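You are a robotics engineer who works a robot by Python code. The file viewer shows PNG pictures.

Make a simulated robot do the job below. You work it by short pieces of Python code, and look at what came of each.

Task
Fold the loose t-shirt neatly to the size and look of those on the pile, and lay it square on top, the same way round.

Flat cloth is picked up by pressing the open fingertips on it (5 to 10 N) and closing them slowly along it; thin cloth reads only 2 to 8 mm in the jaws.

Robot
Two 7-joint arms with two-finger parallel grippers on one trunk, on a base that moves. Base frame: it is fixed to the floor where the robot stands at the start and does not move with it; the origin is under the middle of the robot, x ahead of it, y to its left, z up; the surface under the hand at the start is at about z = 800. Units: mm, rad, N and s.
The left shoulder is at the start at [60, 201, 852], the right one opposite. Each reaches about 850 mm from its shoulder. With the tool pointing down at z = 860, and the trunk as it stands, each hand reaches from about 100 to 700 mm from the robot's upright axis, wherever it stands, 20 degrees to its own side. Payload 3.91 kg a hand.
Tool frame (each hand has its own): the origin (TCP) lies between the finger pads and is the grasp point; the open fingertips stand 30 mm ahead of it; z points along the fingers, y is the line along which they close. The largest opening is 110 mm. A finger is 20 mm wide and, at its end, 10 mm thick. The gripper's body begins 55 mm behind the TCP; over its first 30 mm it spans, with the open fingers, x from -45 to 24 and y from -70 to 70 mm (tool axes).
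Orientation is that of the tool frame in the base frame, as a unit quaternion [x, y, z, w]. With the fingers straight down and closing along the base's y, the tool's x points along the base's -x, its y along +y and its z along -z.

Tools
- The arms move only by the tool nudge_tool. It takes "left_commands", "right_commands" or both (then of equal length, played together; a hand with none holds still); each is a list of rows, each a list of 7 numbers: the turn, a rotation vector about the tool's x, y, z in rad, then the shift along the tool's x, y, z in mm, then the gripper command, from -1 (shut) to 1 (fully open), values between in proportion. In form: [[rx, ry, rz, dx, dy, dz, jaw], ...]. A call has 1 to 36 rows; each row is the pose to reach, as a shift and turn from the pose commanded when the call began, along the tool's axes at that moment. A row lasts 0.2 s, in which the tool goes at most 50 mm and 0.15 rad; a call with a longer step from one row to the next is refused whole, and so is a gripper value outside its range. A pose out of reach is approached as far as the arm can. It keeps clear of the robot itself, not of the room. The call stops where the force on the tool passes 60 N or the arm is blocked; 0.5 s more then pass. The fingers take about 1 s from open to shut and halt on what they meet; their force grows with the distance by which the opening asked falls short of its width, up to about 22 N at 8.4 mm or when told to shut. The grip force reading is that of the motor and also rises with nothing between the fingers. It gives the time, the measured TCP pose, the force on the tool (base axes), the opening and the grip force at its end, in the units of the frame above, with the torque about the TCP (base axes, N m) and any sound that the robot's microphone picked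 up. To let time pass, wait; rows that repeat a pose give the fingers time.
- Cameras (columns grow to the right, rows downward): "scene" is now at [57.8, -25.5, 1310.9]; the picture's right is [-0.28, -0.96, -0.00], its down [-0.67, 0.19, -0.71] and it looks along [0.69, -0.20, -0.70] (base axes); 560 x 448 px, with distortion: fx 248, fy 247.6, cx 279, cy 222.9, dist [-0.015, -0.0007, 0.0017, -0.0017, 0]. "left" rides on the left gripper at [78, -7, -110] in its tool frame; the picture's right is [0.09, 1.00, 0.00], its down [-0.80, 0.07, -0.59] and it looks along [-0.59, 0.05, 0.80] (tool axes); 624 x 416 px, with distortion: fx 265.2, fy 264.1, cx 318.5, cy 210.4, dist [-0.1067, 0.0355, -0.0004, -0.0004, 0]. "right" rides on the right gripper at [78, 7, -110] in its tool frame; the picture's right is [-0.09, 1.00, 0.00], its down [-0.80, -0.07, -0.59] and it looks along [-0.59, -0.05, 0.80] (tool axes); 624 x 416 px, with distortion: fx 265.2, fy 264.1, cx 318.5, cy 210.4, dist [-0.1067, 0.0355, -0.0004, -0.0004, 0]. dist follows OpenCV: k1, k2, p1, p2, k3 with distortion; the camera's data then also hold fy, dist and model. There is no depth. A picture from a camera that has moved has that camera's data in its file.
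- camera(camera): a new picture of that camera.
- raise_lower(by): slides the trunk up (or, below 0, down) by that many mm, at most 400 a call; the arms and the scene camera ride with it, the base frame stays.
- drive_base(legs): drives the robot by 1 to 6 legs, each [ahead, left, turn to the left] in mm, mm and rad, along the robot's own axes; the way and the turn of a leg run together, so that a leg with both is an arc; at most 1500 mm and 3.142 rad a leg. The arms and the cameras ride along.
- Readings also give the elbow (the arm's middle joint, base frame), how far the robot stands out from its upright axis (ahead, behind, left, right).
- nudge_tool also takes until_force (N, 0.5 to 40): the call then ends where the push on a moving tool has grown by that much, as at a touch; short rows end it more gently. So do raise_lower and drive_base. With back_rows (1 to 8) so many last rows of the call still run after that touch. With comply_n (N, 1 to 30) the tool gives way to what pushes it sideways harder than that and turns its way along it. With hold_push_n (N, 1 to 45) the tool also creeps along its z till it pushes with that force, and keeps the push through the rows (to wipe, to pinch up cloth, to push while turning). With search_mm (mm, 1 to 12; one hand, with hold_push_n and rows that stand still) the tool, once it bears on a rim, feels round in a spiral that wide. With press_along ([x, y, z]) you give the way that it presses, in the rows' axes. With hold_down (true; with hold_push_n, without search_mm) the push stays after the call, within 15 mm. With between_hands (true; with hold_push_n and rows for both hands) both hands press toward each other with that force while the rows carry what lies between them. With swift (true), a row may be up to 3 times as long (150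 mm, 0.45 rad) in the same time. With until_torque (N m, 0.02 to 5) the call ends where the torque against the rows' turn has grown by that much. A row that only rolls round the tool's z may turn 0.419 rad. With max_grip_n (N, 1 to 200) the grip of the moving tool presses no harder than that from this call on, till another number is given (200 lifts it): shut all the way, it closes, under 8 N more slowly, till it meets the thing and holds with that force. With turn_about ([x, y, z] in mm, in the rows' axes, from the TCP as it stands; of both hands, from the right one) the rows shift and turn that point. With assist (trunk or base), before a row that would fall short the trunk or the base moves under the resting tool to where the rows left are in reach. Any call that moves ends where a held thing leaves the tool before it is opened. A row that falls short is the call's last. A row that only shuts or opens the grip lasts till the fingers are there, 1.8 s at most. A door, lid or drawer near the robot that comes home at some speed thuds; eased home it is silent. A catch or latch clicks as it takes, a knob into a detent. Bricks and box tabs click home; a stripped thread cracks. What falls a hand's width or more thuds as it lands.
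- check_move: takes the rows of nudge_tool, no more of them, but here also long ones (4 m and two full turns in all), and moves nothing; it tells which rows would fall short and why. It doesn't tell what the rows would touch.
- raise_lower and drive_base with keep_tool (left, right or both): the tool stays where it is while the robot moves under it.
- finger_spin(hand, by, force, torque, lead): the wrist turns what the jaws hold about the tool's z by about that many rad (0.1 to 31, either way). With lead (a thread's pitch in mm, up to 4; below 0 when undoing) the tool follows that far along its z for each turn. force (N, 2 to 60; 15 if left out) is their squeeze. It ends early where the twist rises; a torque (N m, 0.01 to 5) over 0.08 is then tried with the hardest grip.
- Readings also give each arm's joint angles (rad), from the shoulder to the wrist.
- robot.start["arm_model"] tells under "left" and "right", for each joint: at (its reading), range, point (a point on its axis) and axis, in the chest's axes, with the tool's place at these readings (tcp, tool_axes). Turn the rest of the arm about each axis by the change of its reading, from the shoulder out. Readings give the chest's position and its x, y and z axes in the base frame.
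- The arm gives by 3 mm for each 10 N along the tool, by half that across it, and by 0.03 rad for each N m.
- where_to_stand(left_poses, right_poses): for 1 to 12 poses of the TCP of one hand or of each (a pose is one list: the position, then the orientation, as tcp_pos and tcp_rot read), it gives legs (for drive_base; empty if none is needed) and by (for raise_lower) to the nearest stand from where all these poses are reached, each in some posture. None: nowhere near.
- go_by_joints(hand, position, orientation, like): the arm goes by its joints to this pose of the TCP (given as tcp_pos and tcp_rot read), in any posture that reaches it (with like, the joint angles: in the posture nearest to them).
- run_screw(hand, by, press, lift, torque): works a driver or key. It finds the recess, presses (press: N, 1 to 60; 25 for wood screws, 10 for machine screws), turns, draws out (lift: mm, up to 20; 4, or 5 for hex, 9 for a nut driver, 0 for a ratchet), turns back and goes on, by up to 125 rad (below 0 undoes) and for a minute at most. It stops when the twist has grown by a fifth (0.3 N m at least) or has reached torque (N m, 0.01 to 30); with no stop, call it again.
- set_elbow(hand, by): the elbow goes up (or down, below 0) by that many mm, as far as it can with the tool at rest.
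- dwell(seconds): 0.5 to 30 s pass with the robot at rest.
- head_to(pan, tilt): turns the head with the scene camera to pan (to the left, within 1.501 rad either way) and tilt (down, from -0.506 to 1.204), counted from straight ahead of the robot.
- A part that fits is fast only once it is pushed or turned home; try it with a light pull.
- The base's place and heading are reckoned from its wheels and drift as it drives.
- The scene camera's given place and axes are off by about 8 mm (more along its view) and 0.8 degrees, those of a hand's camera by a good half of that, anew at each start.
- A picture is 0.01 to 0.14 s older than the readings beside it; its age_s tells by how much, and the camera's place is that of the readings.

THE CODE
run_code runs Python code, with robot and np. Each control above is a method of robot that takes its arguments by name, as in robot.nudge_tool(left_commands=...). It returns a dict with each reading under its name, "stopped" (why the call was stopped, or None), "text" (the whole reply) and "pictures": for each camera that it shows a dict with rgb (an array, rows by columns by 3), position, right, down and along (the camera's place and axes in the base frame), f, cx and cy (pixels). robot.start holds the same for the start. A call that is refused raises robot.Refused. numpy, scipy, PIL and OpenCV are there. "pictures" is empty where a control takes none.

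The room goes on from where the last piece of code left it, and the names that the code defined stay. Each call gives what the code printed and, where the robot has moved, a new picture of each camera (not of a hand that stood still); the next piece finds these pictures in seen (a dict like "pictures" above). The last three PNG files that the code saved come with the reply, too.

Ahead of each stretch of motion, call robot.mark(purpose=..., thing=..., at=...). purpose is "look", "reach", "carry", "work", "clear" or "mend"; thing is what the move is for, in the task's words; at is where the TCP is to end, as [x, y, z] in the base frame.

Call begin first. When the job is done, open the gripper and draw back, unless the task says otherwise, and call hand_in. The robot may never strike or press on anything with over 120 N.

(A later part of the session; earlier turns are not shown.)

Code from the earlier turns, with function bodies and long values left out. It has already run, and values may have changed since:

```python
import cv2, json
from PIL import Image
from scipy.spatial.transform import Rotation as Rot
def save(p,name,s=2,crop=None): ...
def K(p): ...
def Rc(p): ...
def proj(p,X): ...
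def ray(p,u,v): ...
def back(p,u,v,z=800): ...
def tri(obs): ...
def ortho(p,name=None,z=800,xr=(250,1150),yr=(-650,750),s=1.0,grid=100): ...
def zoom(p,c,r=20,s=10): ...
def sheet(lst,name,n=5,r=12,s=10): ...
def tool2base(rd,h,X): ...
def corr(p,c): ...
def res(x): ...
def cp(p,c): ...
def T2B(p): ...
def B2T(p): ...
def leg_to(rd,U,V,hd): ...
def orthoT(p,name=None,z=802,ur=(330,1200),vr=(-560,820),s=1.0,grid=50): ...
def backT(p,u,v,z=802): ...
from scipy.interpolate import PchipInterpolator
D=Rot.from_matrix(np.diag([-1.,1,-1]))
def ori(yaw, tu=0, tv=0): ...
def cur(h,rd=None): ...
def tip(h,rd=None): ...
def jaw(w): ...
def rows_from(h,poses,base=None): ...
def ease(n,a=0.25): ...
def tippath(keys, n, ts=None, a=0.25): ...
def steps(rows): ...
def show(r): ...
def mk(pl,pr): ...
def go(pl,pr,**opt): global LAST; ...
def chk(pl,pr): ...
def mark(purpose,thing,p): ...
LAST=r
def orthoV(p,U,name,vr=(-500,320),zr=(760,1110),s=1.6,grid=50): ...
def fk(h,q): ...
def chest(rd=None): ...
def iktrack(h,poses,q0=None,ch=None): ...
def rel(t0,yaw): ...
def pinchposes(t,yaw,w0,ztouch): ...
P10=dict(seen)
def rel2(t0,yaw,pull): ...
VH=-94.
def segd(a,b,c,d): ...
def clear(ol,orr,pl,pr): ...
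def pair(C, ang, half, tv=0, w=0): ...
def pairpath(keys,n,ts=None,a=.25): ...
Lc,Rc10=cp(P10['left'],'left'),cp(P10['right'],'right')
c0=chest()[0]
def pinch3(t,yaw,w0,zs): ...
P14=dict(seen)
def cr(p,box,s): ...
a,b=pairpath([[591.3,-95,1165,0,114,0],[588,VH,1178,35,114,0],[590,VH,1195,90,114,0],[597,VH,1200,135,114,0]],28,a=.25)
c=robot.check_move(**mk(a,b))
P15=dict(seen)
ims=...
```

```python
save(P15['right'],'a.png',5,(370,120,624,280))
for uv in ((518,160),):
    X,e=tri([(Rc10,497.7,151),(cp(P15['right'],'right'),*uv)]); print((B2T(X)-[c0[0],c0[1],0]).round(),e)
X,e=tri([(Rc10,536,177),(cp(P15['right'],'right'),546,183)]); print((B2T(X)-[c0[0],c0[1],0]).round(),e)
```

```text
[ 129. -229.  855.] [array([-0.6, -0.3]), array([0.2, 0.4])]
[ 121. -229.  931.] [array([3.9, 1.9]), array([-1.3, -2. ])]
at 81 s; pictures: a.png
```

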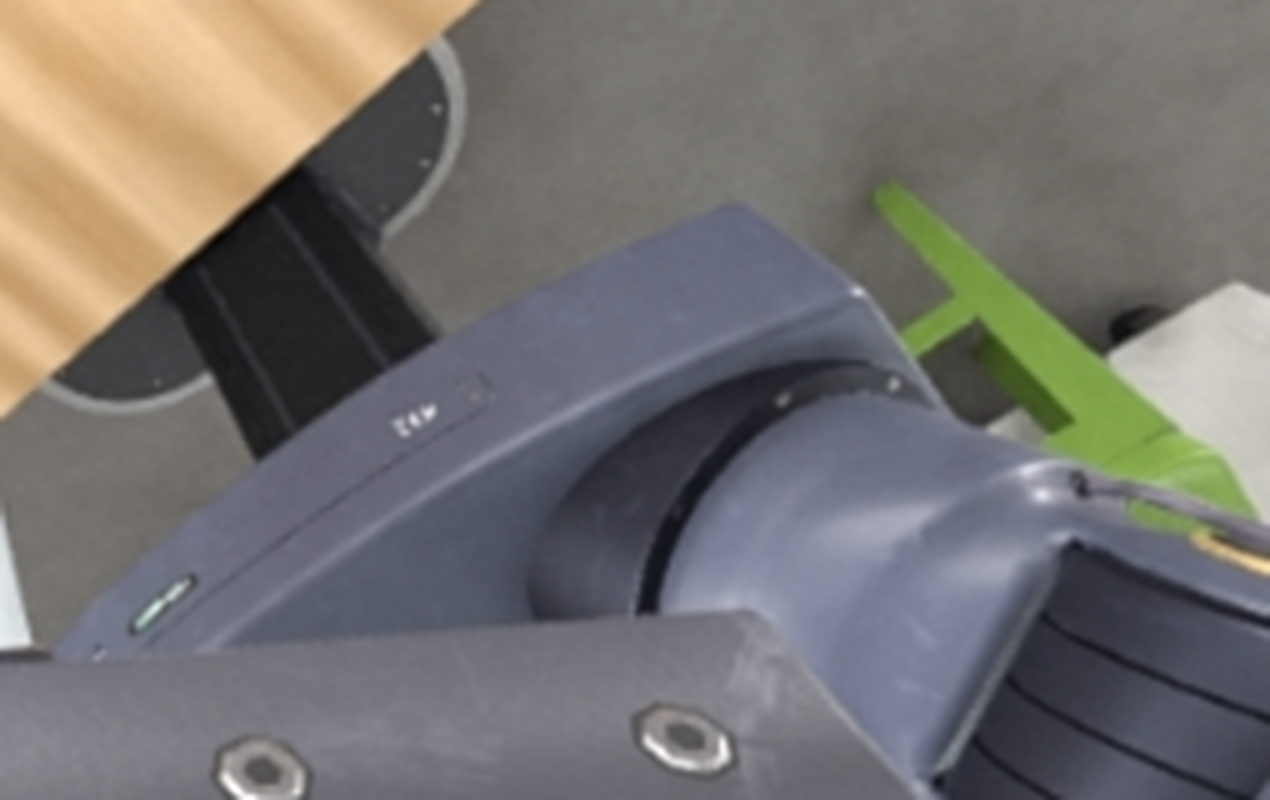

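```python
mark('carry','folded t-shirt, to the pile',[522,420,1230])
lg=leg_to(LAST,133,340,0); lg[2]=0.0; print(lg)
r=robot.drive_base(legs=[lg]); LAST=r; show(r); print(r['robot x, y, heading'])
PA={k:robot.camera(camera=k)['pictures'][k] for k in ('scene','left','right')}
if r['stopped'] is None:
    r=robot.drive_base(legs=[[0,0,float(np.radians(45))]],keep_tool='both'); LAST=r; show(r); print(r['robot x, y, heading'],r['stands out'],r['chest position'])
save(PA['scene'],'a.png',1.5)
```

```text
[5.314028099168366, 432.62041552936233, 0.0]
t 83.7 stopped: None
left tip [ 518.7  413.  1199.5] z-axis [-0.  0. -1.] x-axis [-0.71  0.71  0.  ] F [-0.  -0.6 -0.8] w 8.0 gf 16.9 elbow [ 272.  607. 1422.] q [-0.506, 0.279, 0.143, 1.468, -0.318, 1.613, -0.119]
right tip [ 679.6  251.4 1199.9] z-axis [-0.01 -0.   -1.  ] x-axis [ 0.7  -0.71 -0.  ] F [-0.2  0.3 -1.3] w 7.7 gf 14.2 elbow [ 394.  142. 1371.] q [-0.452, 0.735, -0.045, 0.763, -0.298, 1.787, -1.976]
[176.4, 314.5, -0.143]
t 90.9 stopped: None
left tip [ 520.3  411.1 1199.5] z-axis [-0.01  0.   -1.  ] x-axis [-0.7   0.72  0.01] F [ 0.4 -0.5 -0.8] w 8.0 gf 16.6 elbow [ 240.  533. 1367.] q [-0.956, 0.929, 0.347, 0.782, -0.407, 1.794, -0.384]
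right tip [ 679.7  247.7 1199. ] z-axis [-0.01 -0.01 -1.  ] x-axis [ 0.7  -0.71 -0.  ] F [-0.3  0.4 -1. ] w 7.7 gf 14.7 elbow [ 386.  144. 1419.] q [0.045, -0.04, -0.346, 1.412, -0.337, 1.634, -2.004]
[174.5, 314.1, 0.637] [390.0, 290.0, 300.0, 550.0] [178.8, 314.3, 1100.9]
at 91 s; pictures: scene, right, left, a.png
```

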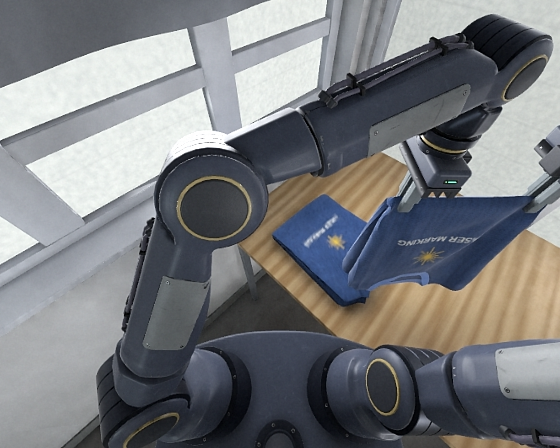

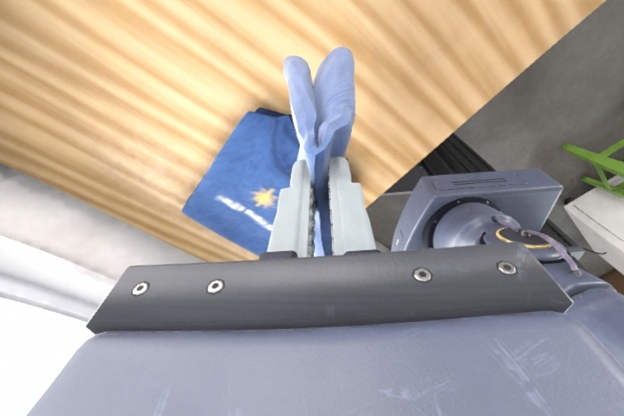

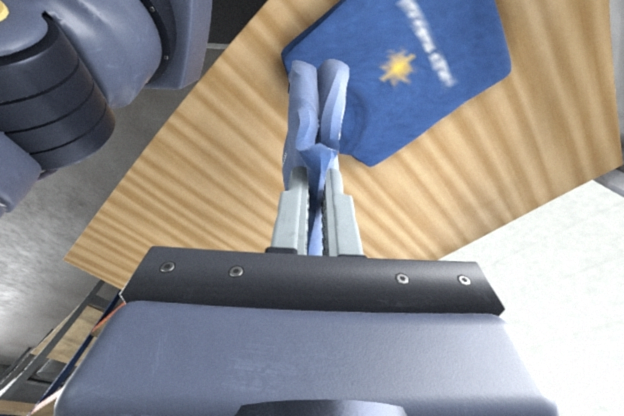

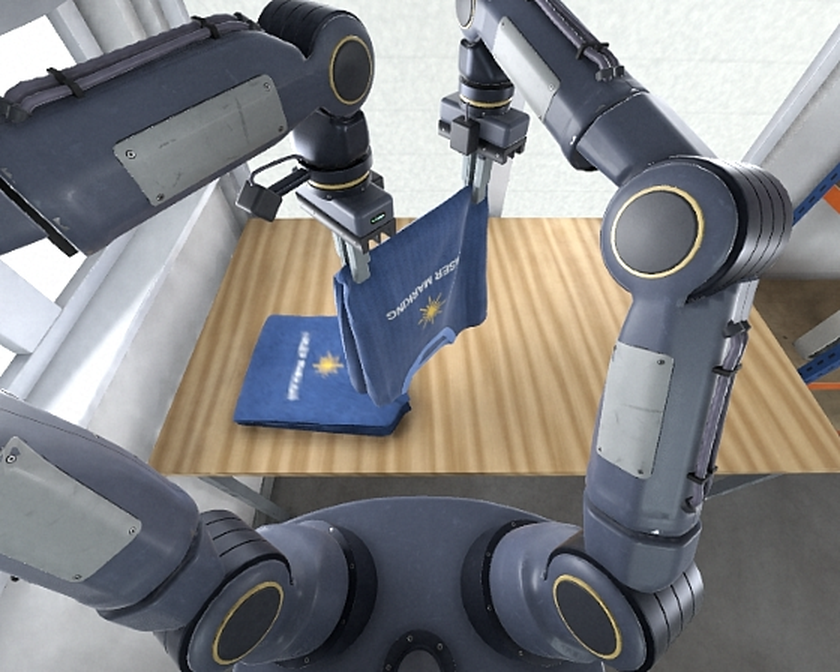

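```python
P16=dict(seen)
ims=[orthoT(cp(p,k),None,830,(360,800),(300,860),1.3,50) for p,k in ((P16['scene'],'scene'),(P16['left'],'left'),(P16['right'],'right'),(PA['scene'],'scene'))]
Image.fromarray(np.vstack([np.hstack(ims[:2]),np.hstack(ims[2:])])).save('a.png')
print(B2T(tri([(cp(P16['scene'],'scene'),335,242),(cp(P16['left'],'left'),397,69),(cp(P16['right'],'right'),264,198)])[0]))
```

```text
[603.889 533.561 824.59 ]
at 91 s; pictures: a.png
```

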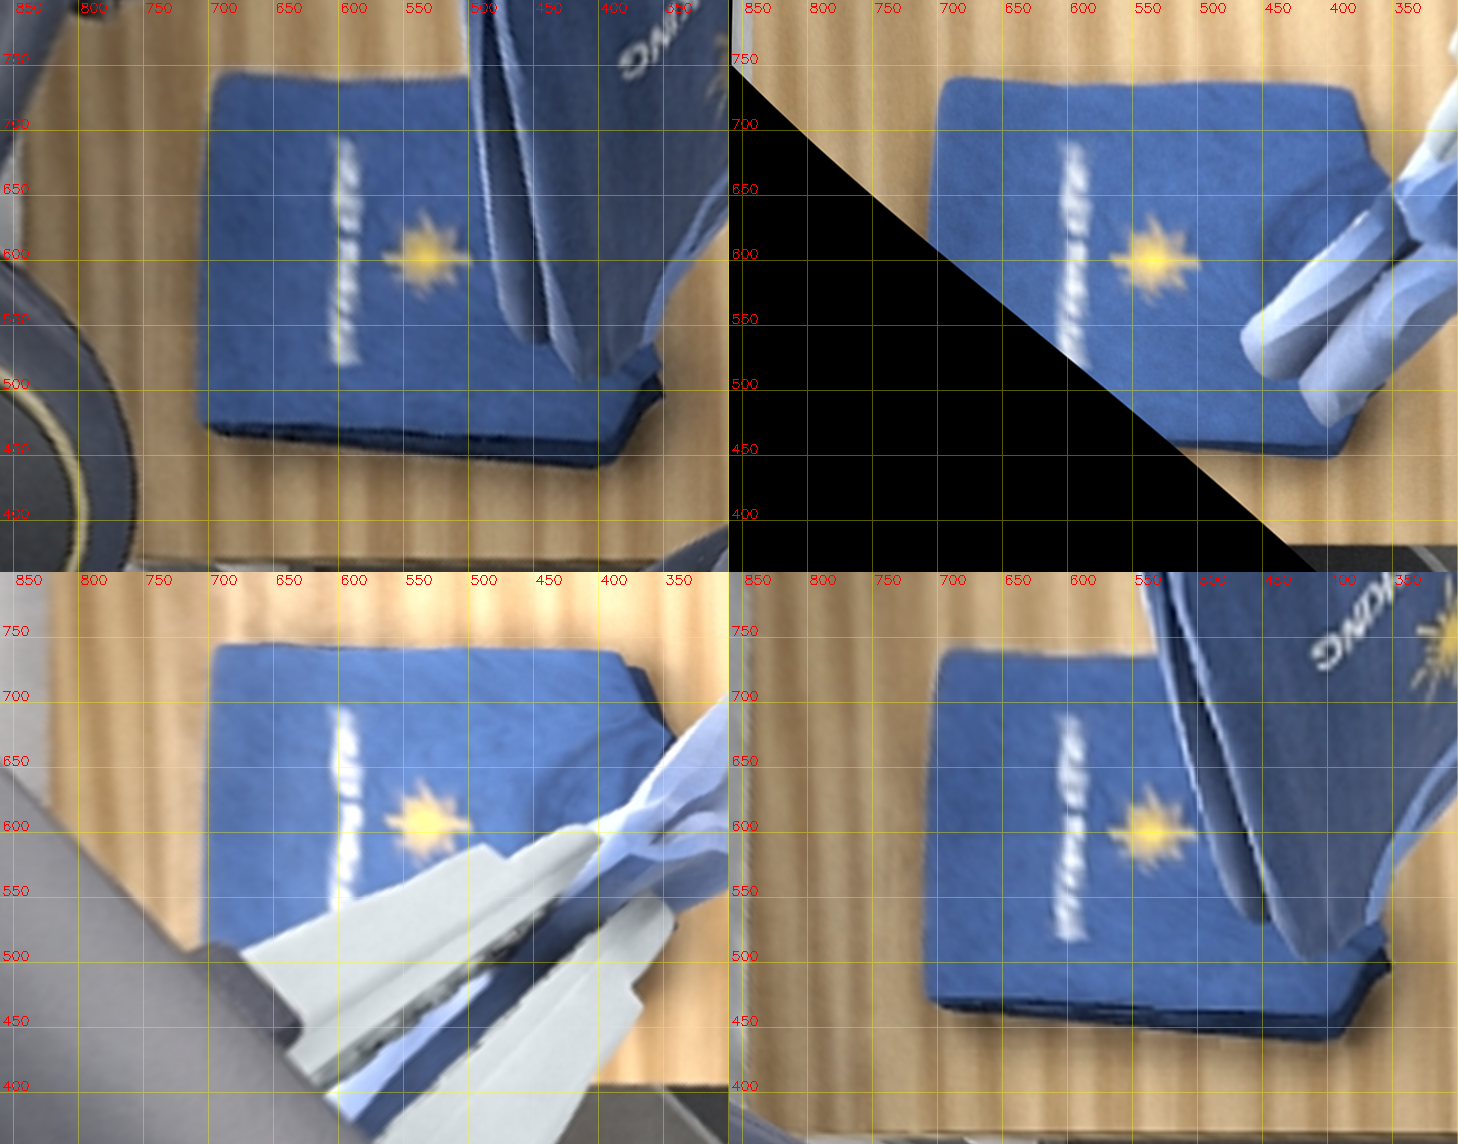

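```python
def Uc(V): return 607-(704-V)*0.033
def key(V,z,tv): return [Uc(V),V,z,178,114,tv]
l0=tip('left'); r0=tip('right'); C=(l0+r0)/2; d=r0-l0; ang=np.degrees(np.arctan2(-d[1],-d[0])); print(C,ang,np.linalg.norm(d)/2)
K1=[[*C,ang,114,0],[596,330,1180,170,114,0],key(340,1150,0)]
K2=[key(340,1150,0),key(420,1122,-3),key(490,1082,-6),key(560,1024,-9),key(625,945,-11),key(682,850,-12)]
a1,b1=pairpath(K1,10); a2,b2=pairpath(K2,20)
c=robot.check_move(**mk(a1+a2,b1+b2)); print(c['text'])
o3=iktrack('left',a1+a2); o4=iktrack('right',b1+b2); print(clear(o3,o4,a1+a2,b1+b2)); print(o3[-1],o4[-1])
```

```text
[ 599.98   329.412 1199.251] 134.2865325202335 114.10481384240599
every row is in reach
[204, 194, 179, 164, 150, 138, 127, 120, 117, 116, 118, 123, 130, 139, 148, 156, 163, 169, 173, 177, 180, 183, 185, 187, 188, 189, 189, 189, 188, 188]
(array([-0.238,  1.086,  0.119,  1.354, -0.311,  0.933, -0.269]), array([ 248.335,  716.705, 1273.592]), array([ 492.211,  734.851, 1079.85 ]), np.float64(9.72334799246255e-05)) (array([-0.123,  1.454, -0.193,  0.392, -0.289,  1.504, -2.172]), array([ 535.209,  486.313, 1152.258]), array([ 720.07 ,  726.951, 1079.85 ]), np.float64(1.9019646197193652e-06))
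at 91 s; pictures: scene
```

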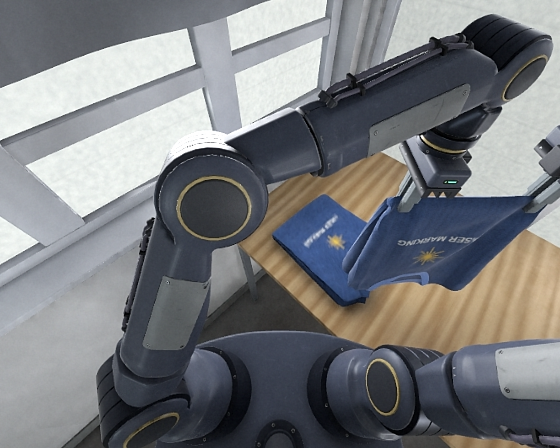

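```python
mark('carry','folded t-shirt, onto the pile',[492,688,880])
K1=[[*C,ang,114,0],[597,329,1185,165,114,0],key(338,1156,0),key(375,1137,-1.5),key(420,1118,-3),key(480,1086,-5.5)]
a,b=pairpath(K1,22,a=.2)
print([steps(v) for v in mk(a,b).values()])
c=robot.check_move(**mk(a,b)); print(c['text'])
if 'every row is in reach' in c['text']: r=go(a,b)
```

```text
[(np.float64(17.9), 0.105), (np.float64(18.0), 0.105)]
every row is in reach
t 97.0 stopped: None
left tip [ 484.8  485.  1086.1] z-axis [ 0.   -0.09 -1.  ] x-axis [-1.    0.04 -0.01] F [ 0.3 -0.4 -0.4] w 7.8 gf 16.3 elbow [ 191.  592. 1392.] q [-0.773, 0.731, 0.194, 1.384, -0.255, 1.314, 0.229]
right tip [ 711.7  476.9 1087. ] z-axis [ 0.   -0.09 -1.  ] x-axis [ 1.   -0.03  0.  ] F [-0.5  0.3 -0.7] w 7.6 gf 14.2 elbow [ 488.  288. 1387.] q [-0.113, 0.496, -0.208, 1.272, -0.326, 1.426, -2.332]
at 97 s; pictures: scene, right, left
```

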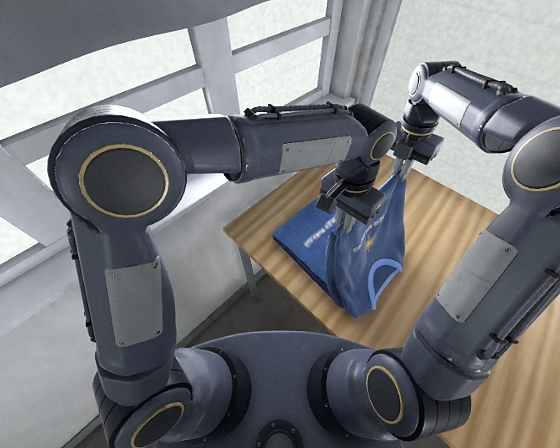

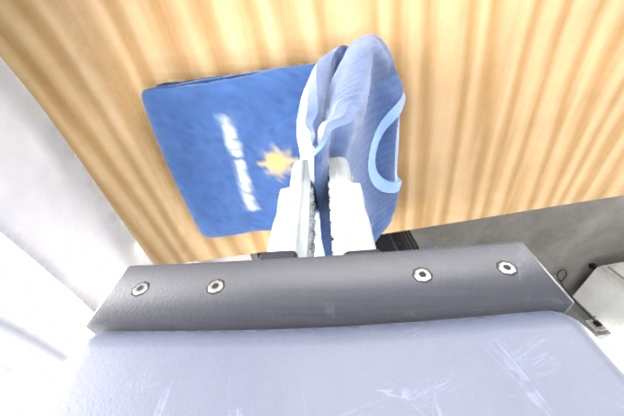

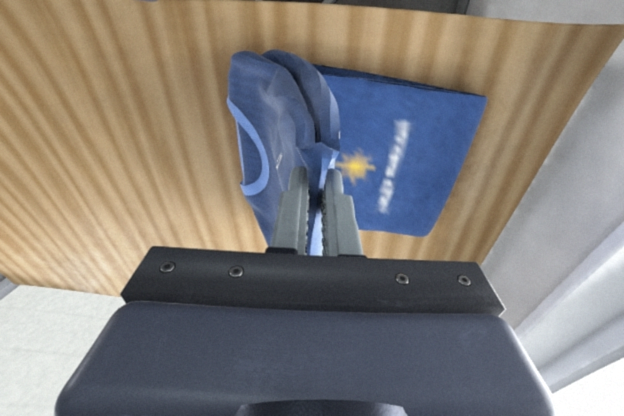

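```python
P17=dict(seen)
Image.fromarray(np.hstack([cr(P17['left'],(210,40,380,250),4),cr(P17['right'],(270,25,430,235),4)])).save('a.png')
save(P17['scene'],'b.png',6,(265,160,425,330))
ims=[orthoT(cp(p,k),None,825,(380,800),(250,740),1.3,50) for p,k in ((P17['left'],'left'),(P17['right'],'right'))]
Image.fromarray(np.hstack(ims)).save('c.png')
```

```text
at 97 s; pictures: a.png, b.png, c.png
```

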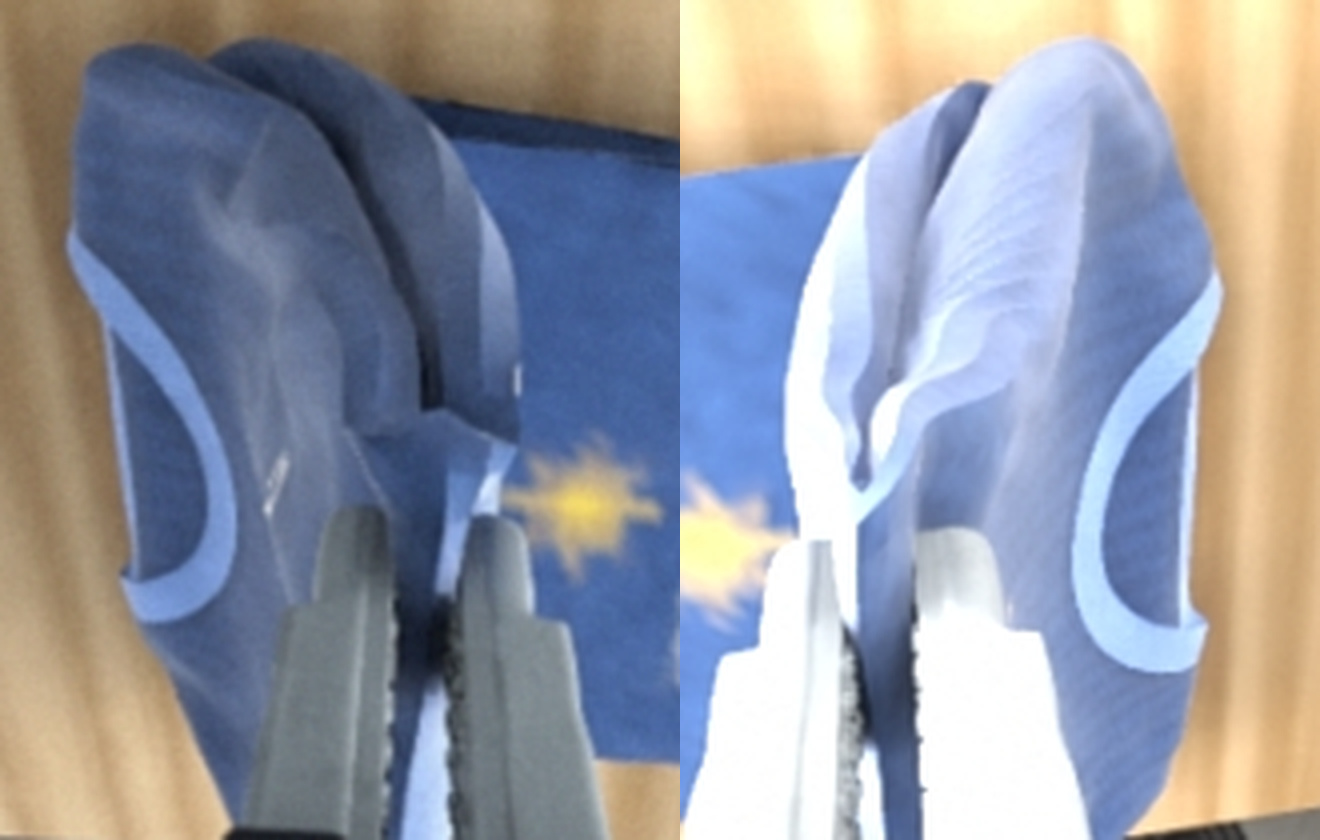

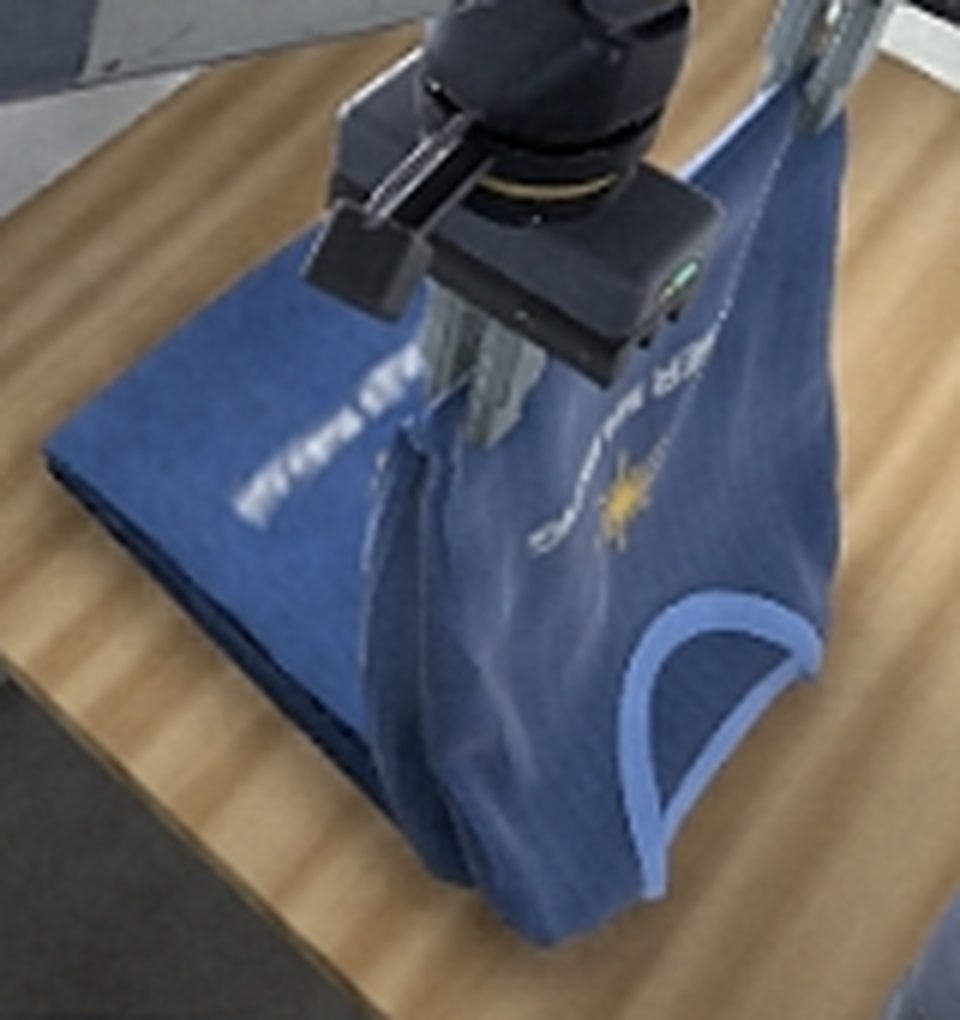

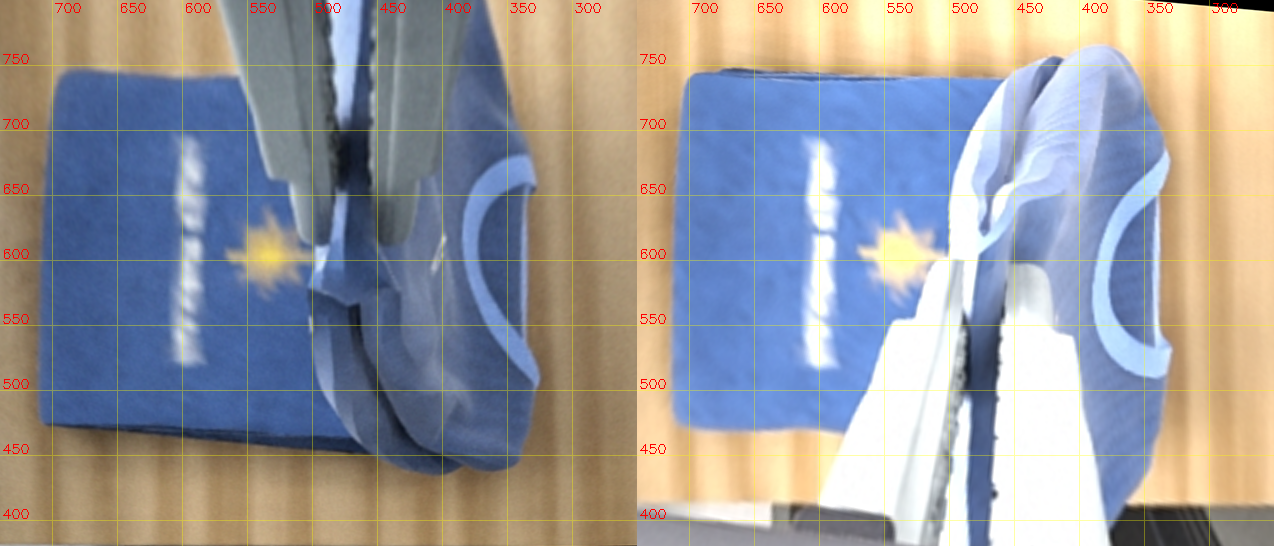

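```python
mark('carry','folded t-shirt, onto the pile',[492,688,880])
l0=tip('left'); r0=tip('right'); C=(l0+r0)/2
K2=[[*C,178,113.6,-5.5],key(555,1012,-8.5),key(622,928,-11),[Uc(682),682,850,178,112,-12]]
a,b=pairpath(K2,20,a=.25)
c=robot.check_move(**mk(a,b)); print(c['text'])
if 'every row is in reach' in c['text']: r=go(a,b)
```

```text
every row is in reach
t 101.9 stopped: None
left tip [493.2 683.5 851.5] z-axis [ 0.   -0.22 -0.98] x-axis [-1.    0.03 -0.01] F [-0.3 -3.6  7. ] w 8.6 gf 18.9 elbow [ 246.  717. 1275.] q [-0.239, 1.08, 0.12, 1.356, -0.297, 0.935, -0.274]
right tip [718.5 677.2 852. ] z-axis [ 0.   -0.21 -0.98] x-axis [ 1.   -0.04  0.01] F [-0.7 -2.2  5. ] w 8.2 gf 15.1 elbow [ 535.  484. 1160.] q [-0.124, 1.429, -0.161, 0.433, -0.325, 1.492, -2.152]
at 102 s; pictures: scene, right, left
```

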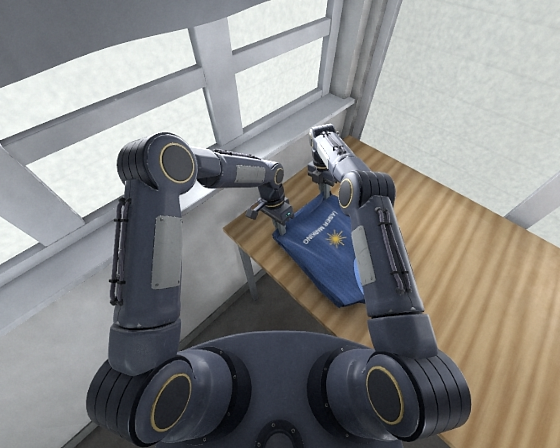

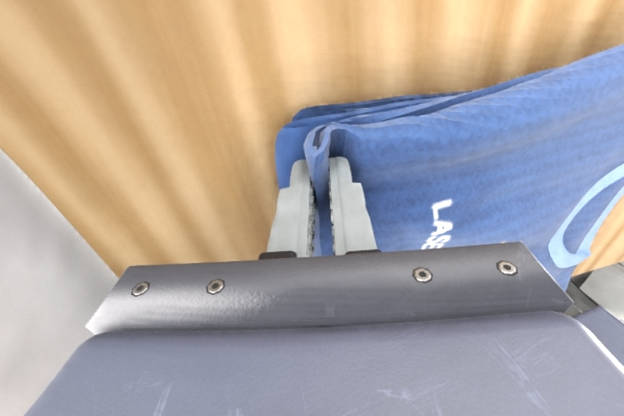

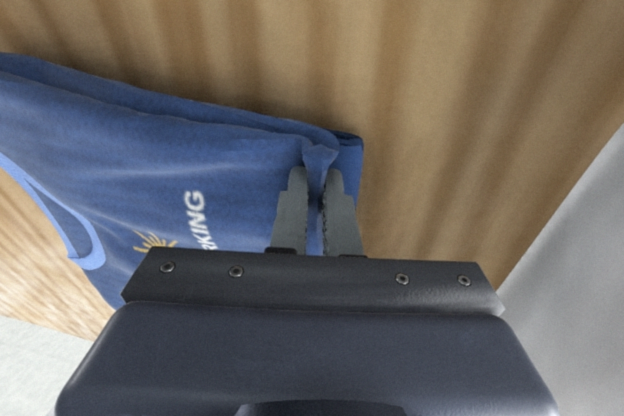

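```python
P18=dict(seen)
PILE=np.array([[472,709],[742,698],[736,383],[667,352],[522,354],[460,396]])
def over(p,k,z,ur=(380,820),vr=(280,780),s=1.4):
    im=orthoT(cp(p,k),None,z,ur,vr,s,50)
    pts=np.c_[(vr[1]-PILE[:,1])*s,(ur[1]-PILE[:,0])*s].astype(np.int32)
    cv2.polylines(im,[pts],True,(255,60,60),1); return im
Image.fromarray(np.hstack([over(P18['scene'],'scene',838),over(P18['left'],'left',838)])).save('a.png')
Image.fromarray(np.hstack([over(P18['right'],'right',838),cr(P18['scene'],(255,170,409,324),4)])).save('b.png')
```

```text
at 102 s; pictures: a.png, b.png
```

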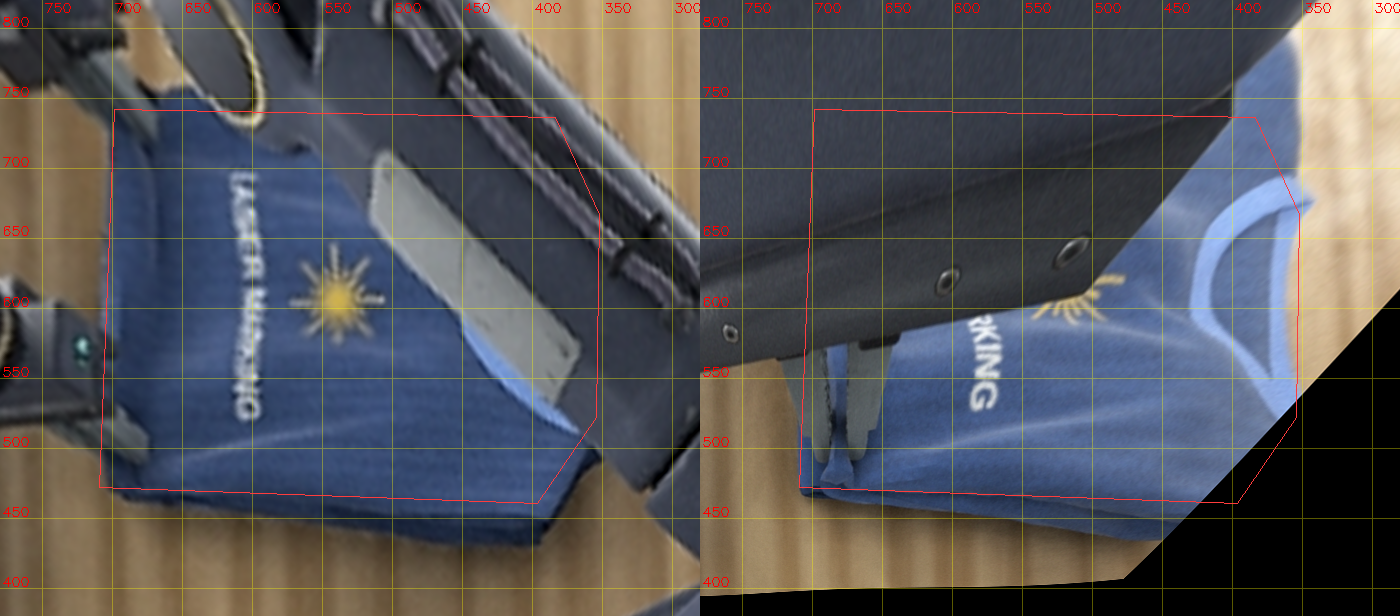

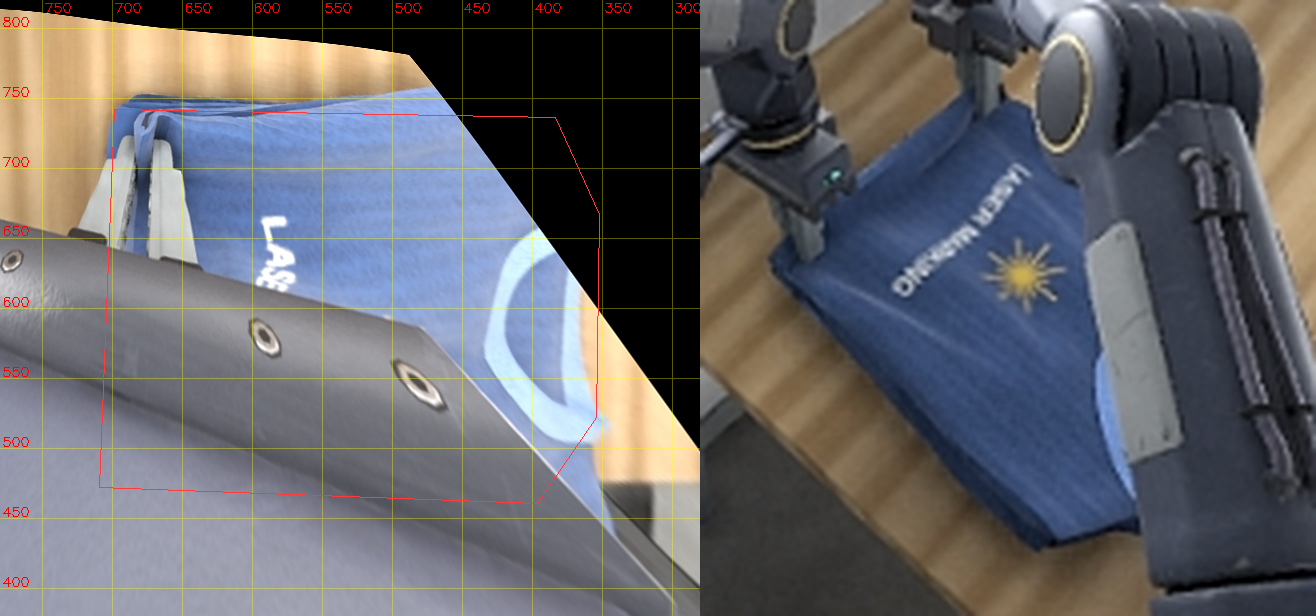

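```python
def ori2(h,ang,lean,tv):
    s=1 if h=='left' else -1
    return Rot.from_euler('z',ang-180,degrees=True)*Rot.from_euler('x',tv,degrees=True)*Rot.from_euler('y',-s*lean,degrees=True)*Rot.from_euler('z',0 if h=='left' else 180,degrees=True)*D
def pose2(h,t,lean,tv,w,ang=178):
    R=ori2(h,ang,lean,tv); return (np.array(t,float)-R.apply([0,0,30]),R,w)
print([round((cur(h)[1].inv()*ori2(h,178,0,-12)).magnitude(),3) for h in ('left','right')])
def slide(h,U1,w=30):
    t0=tip(h); V1=680+(606-U1)*0.035-4; out=[]
    out.append(pose2(h,t0+[0,0,1],0,-12,16)); out.append(pose2(h,t0+[0,-2,3],0,-12,24)); out.append(pose2(h,t0+[0,-4,4.5],0,-12,w))
    ta=t0+[0,-4,4.5]; tb=np.array([U1,V1,ta[2]])
    for f in ease(7,.3): out.append(pose2(h,ta+(tb-ta)*f,11*f,-12,w))
    return out
sl=slide('left',535); sr=slide('right',665)
print(robot.check_move(**mk(sl,sr))['text'])
def pairpath2(keys,n,a=.25,w=0,lean=11):
    k=np.array(keys,float)   # U,V,Z,half,tv
    d=np.r_[0,np.cumsum(np.linalg.norm(np.diff(k[:,:4],axis=0),axis=1))]; f=PchipInterpolator(d/d[-1],k)
    e=Rot.from_euler('z',-2,degrees=True).apply([1,0,0]); A=[];B=[]
    for q in f(ease(n,a)):
        A.append(pose2('left',q[:3]-e*q[3],lean,q[4],w)); B.append(pose2('right',q[:3]+e*q[3],lean,q[4],w))
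    return A,B
A,B=pairpath2([[600,676,853,65,-12],[598,615,925,65,-10],[596,545,1000,65,-8],[593,450,1085,65,-4],[590,360,1150,65,0],[590,350,1180,65,0]],20)
print(robot.check_move(**mk(sl+A,sr+B))['text'])
save(P18['left'],'a.png',6,(250,110,400,220)); save(P18['right'],'b.png',6,(255,90,405,200))
```

```text
[0.016, 0.011]
every row is in reach
every row is in reach
at 106 s; pictures: scene, a.png, b.png
```

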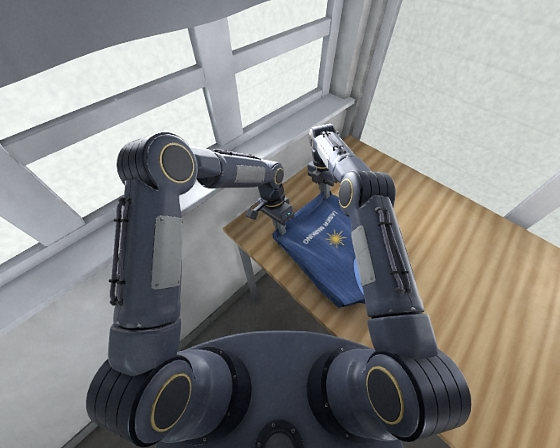

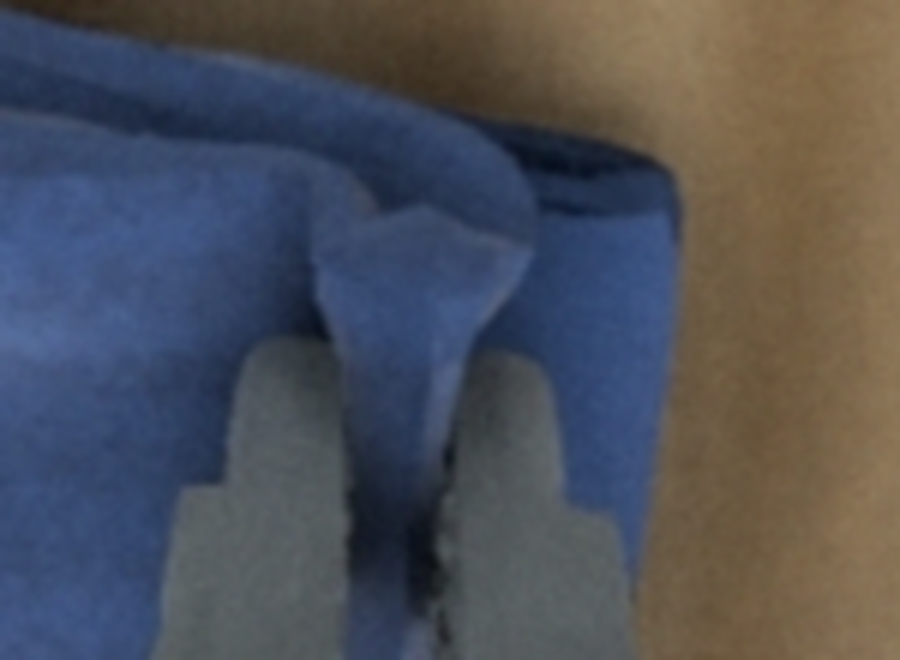

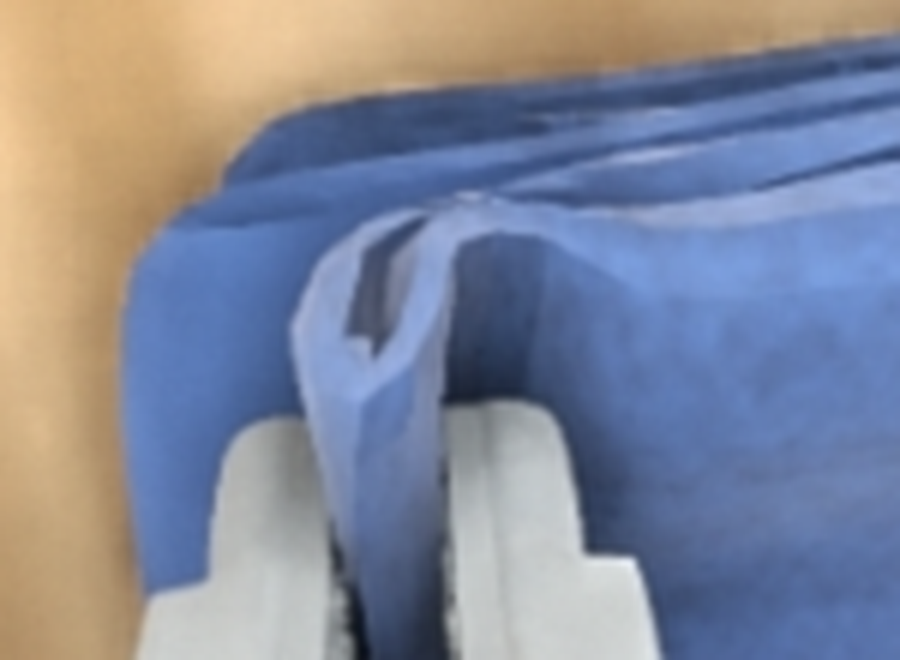

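```python
mark('mend','folded t-shirt, grip further in so its sides hang straight',[529,685,884])
r=go(sl,None)
```

```text
t 108.7 stopped: None
left tip [535.3 679.3 853.3] z-axis [ 0.18 -0.2  -0.96] x-axis [-0.98 -0.   -0.18] F [-0.2 -0.1  0.2] w 29.8 gf 0.1 elbow [ 246.  717. 1275.] q [-0.241, 1.082, 0.145, 1.375, -0.293, 0.747, -0.26]
right tip [718.5 677.6 852.3] z-axis [ 0.   -0.21 -0.98] x-axis [ 1.   -0.04  0.01] F [-0.7 -2.1  4.2] w 8.2 gf 14.9 elbow [ 535.  484. 1161.] q [-0.124, 1.426, -0.161, 0.438, -0.326, 1.491, -2.152]
at 109 s; pictures: scene, left
```

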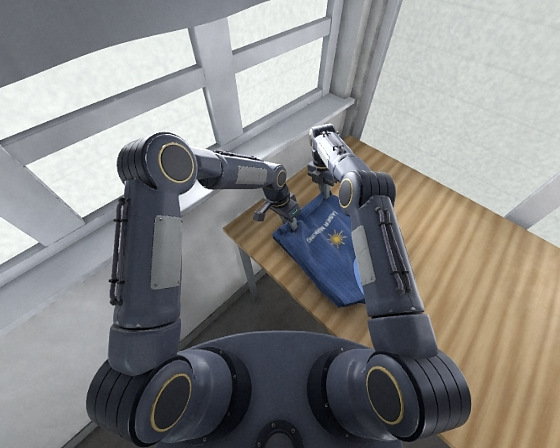

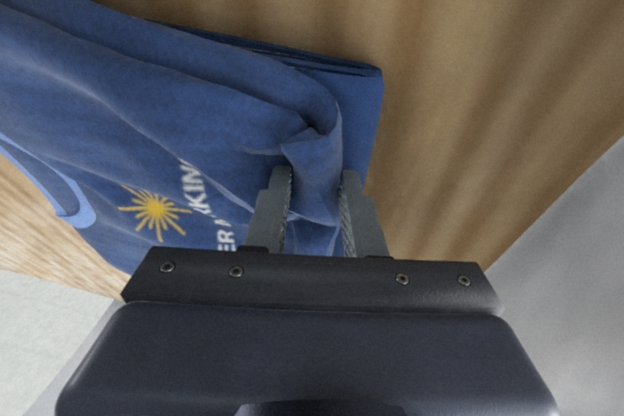

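```python
P19=dict(seen)
save(P19['left'],'a.png',4,(130,20,430,270))
Image.fromarray(np.hstack([over(P19['scene'],'scene',850,(400,780),(480,760),2.4),over(P19['left'],'left',850,(400,780),(480,760),2.4)])).save('b.png')
```

```text
at 109 s; pictures: a.png, b.png
```

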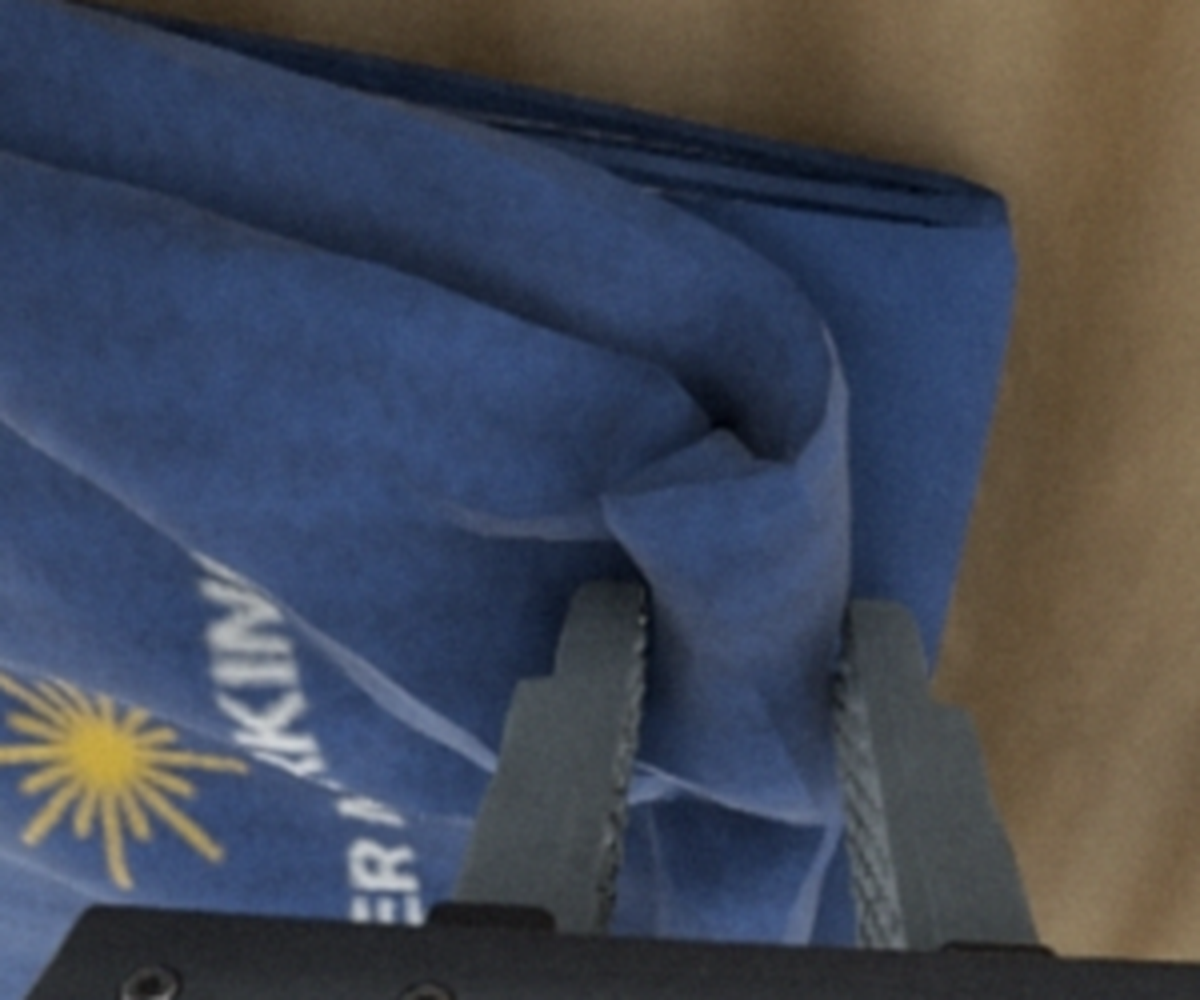

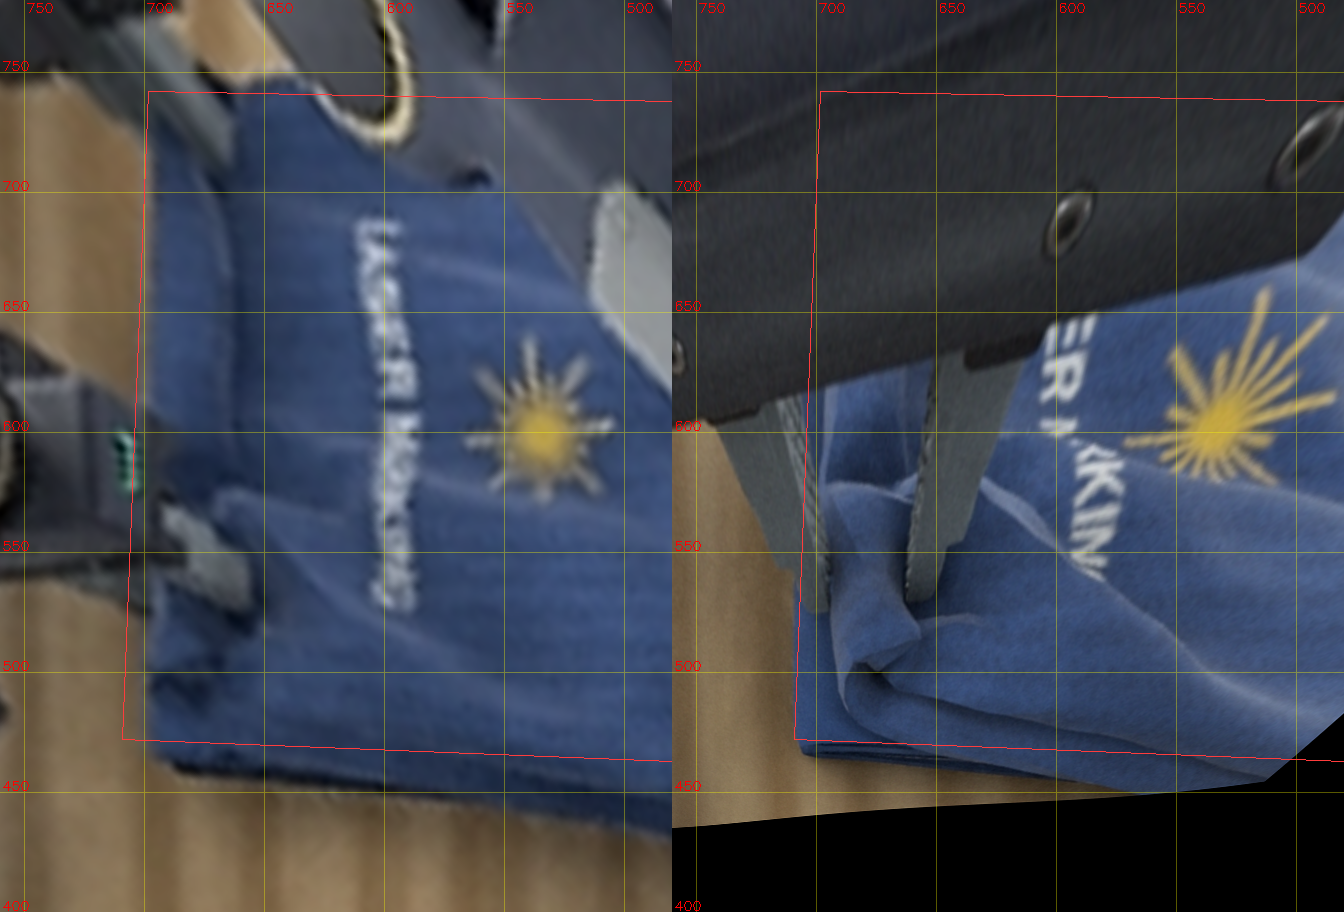

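```python
mark('mend','folded t-shirt, draw out the pleat at the fold',[502,686,882])
t0=tip('left')
pl=[pose2('left',t0+[0,0,-1],11,-12,w) for w in (22,14,0,0,0)]
pl+=[pose2('left',t0+np.array([-27*f,3*f,-1+3*min(1,3*f)]),11,-12,0) for f in ease(5,.35)]
r=go(pl,None)
```

```text
t 111.9 stopped: None
left tip [509.2 682.4 856.1] z-axis [ 0.19 -0.22 -0.96] x-axis [-0.98 -0.01 -0.2 ] F [ 2.9 -0.8  1.1] w 8.2 gf 13.1 elbow [ 226.  727. 1287.] q [-0.192, 1.016, 0.155, 1.489, -0.29, 0.689, -0.288]
right tip [718.4 677.8 852.2] z-axis [ 0.   -0.21 -0.98] x-axis [ 1.   -0.04  0.01] F [-1.4 -1.8  4.5] w 8.2 gf 14.7 elbow [ 535.  484. 1161.] q [-0.126, 1.426, -0.161, 0.438, -0.325, 1.491, -2.152]
at 112 s; pictures: scene, left
```

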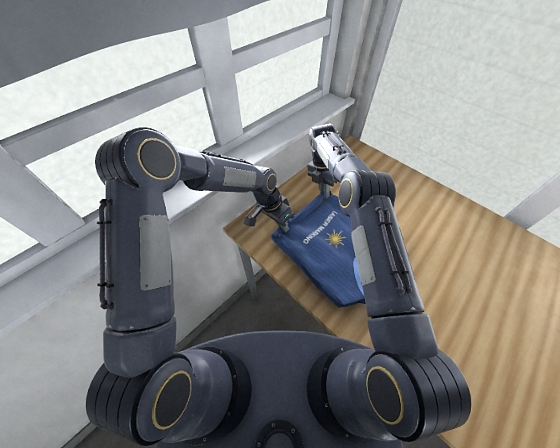

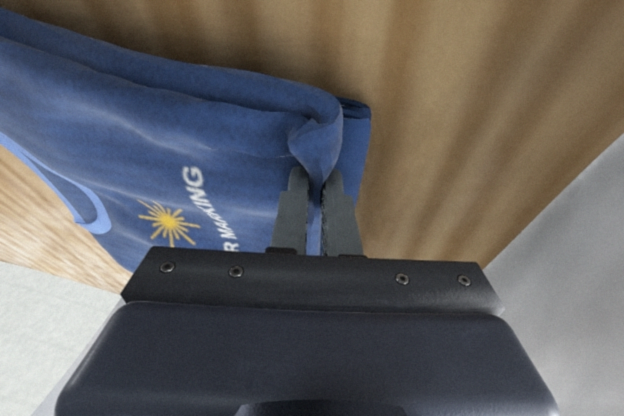

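```python
mark('mend','folded t-shirt, grip further in so its sides hang straight',[674,680,882])
def stepover(h,U1,V1,lean0,tv0,w=50,tv1=-7):
    t0=tip(h); out=[]
    out+=[pose2(h,t0+[0,0,1],lean0,tv0,18),pose2(h,t0+[0,0,4],lean0,tv0,32),pose2(h,t0+[0,0,10],lean0,tv0,44),pose2(h,[t0[0],t0[1],872],lean0,tv0,w)]
    ta=np.array([t0[0],t0[1],876]); tb=np.array([U1,V1,876])
    for f in ease(5,.3): out.append(pose2(h,ta+(tb-ta)*f,lean0+(11-lean0)*f,tv0+(tv1-tv0)*f,w))
    for z in (868,860,856): out.append(pose2(h,[U1,V1,z],11,tv1,w))
    return out
pr=stepover('right',668,676,0,-12)
c=robot.check_move(**mk(None,pr)); print(c['text'])
if 'every row is in reach' in c['text']: r=go(None,pr)
```

```text
every row is in reach
t 115.1 stopped: None
left tip [509.  682.4 855.8] z-axis [ 0.19 -0.22 -0.96] x-axis [-0.98 -0.01 -0.2 ] F [ 1.2 -0.5  1.8] w 8.2 gf 12.5 elbow [ 227.  726. 1287.] q [-0.194, 1.016, 0.154, 1.489, -0.29, 0.691, -0.286]
right tip [667.8 676.7 854.8] z-axis [-0.2  -0.11 -0.97] x-axis [ 0.98 -0.05 -0.19] F [0.  0.7 1.2] w 50.5 gf 0.3 elbow [ 545.  462. 1198.] q [-0.103, 1.297, -0.098, 0.684, -0.175, 1.407, -2.168]
at 115 s; pictures: scene, right
```

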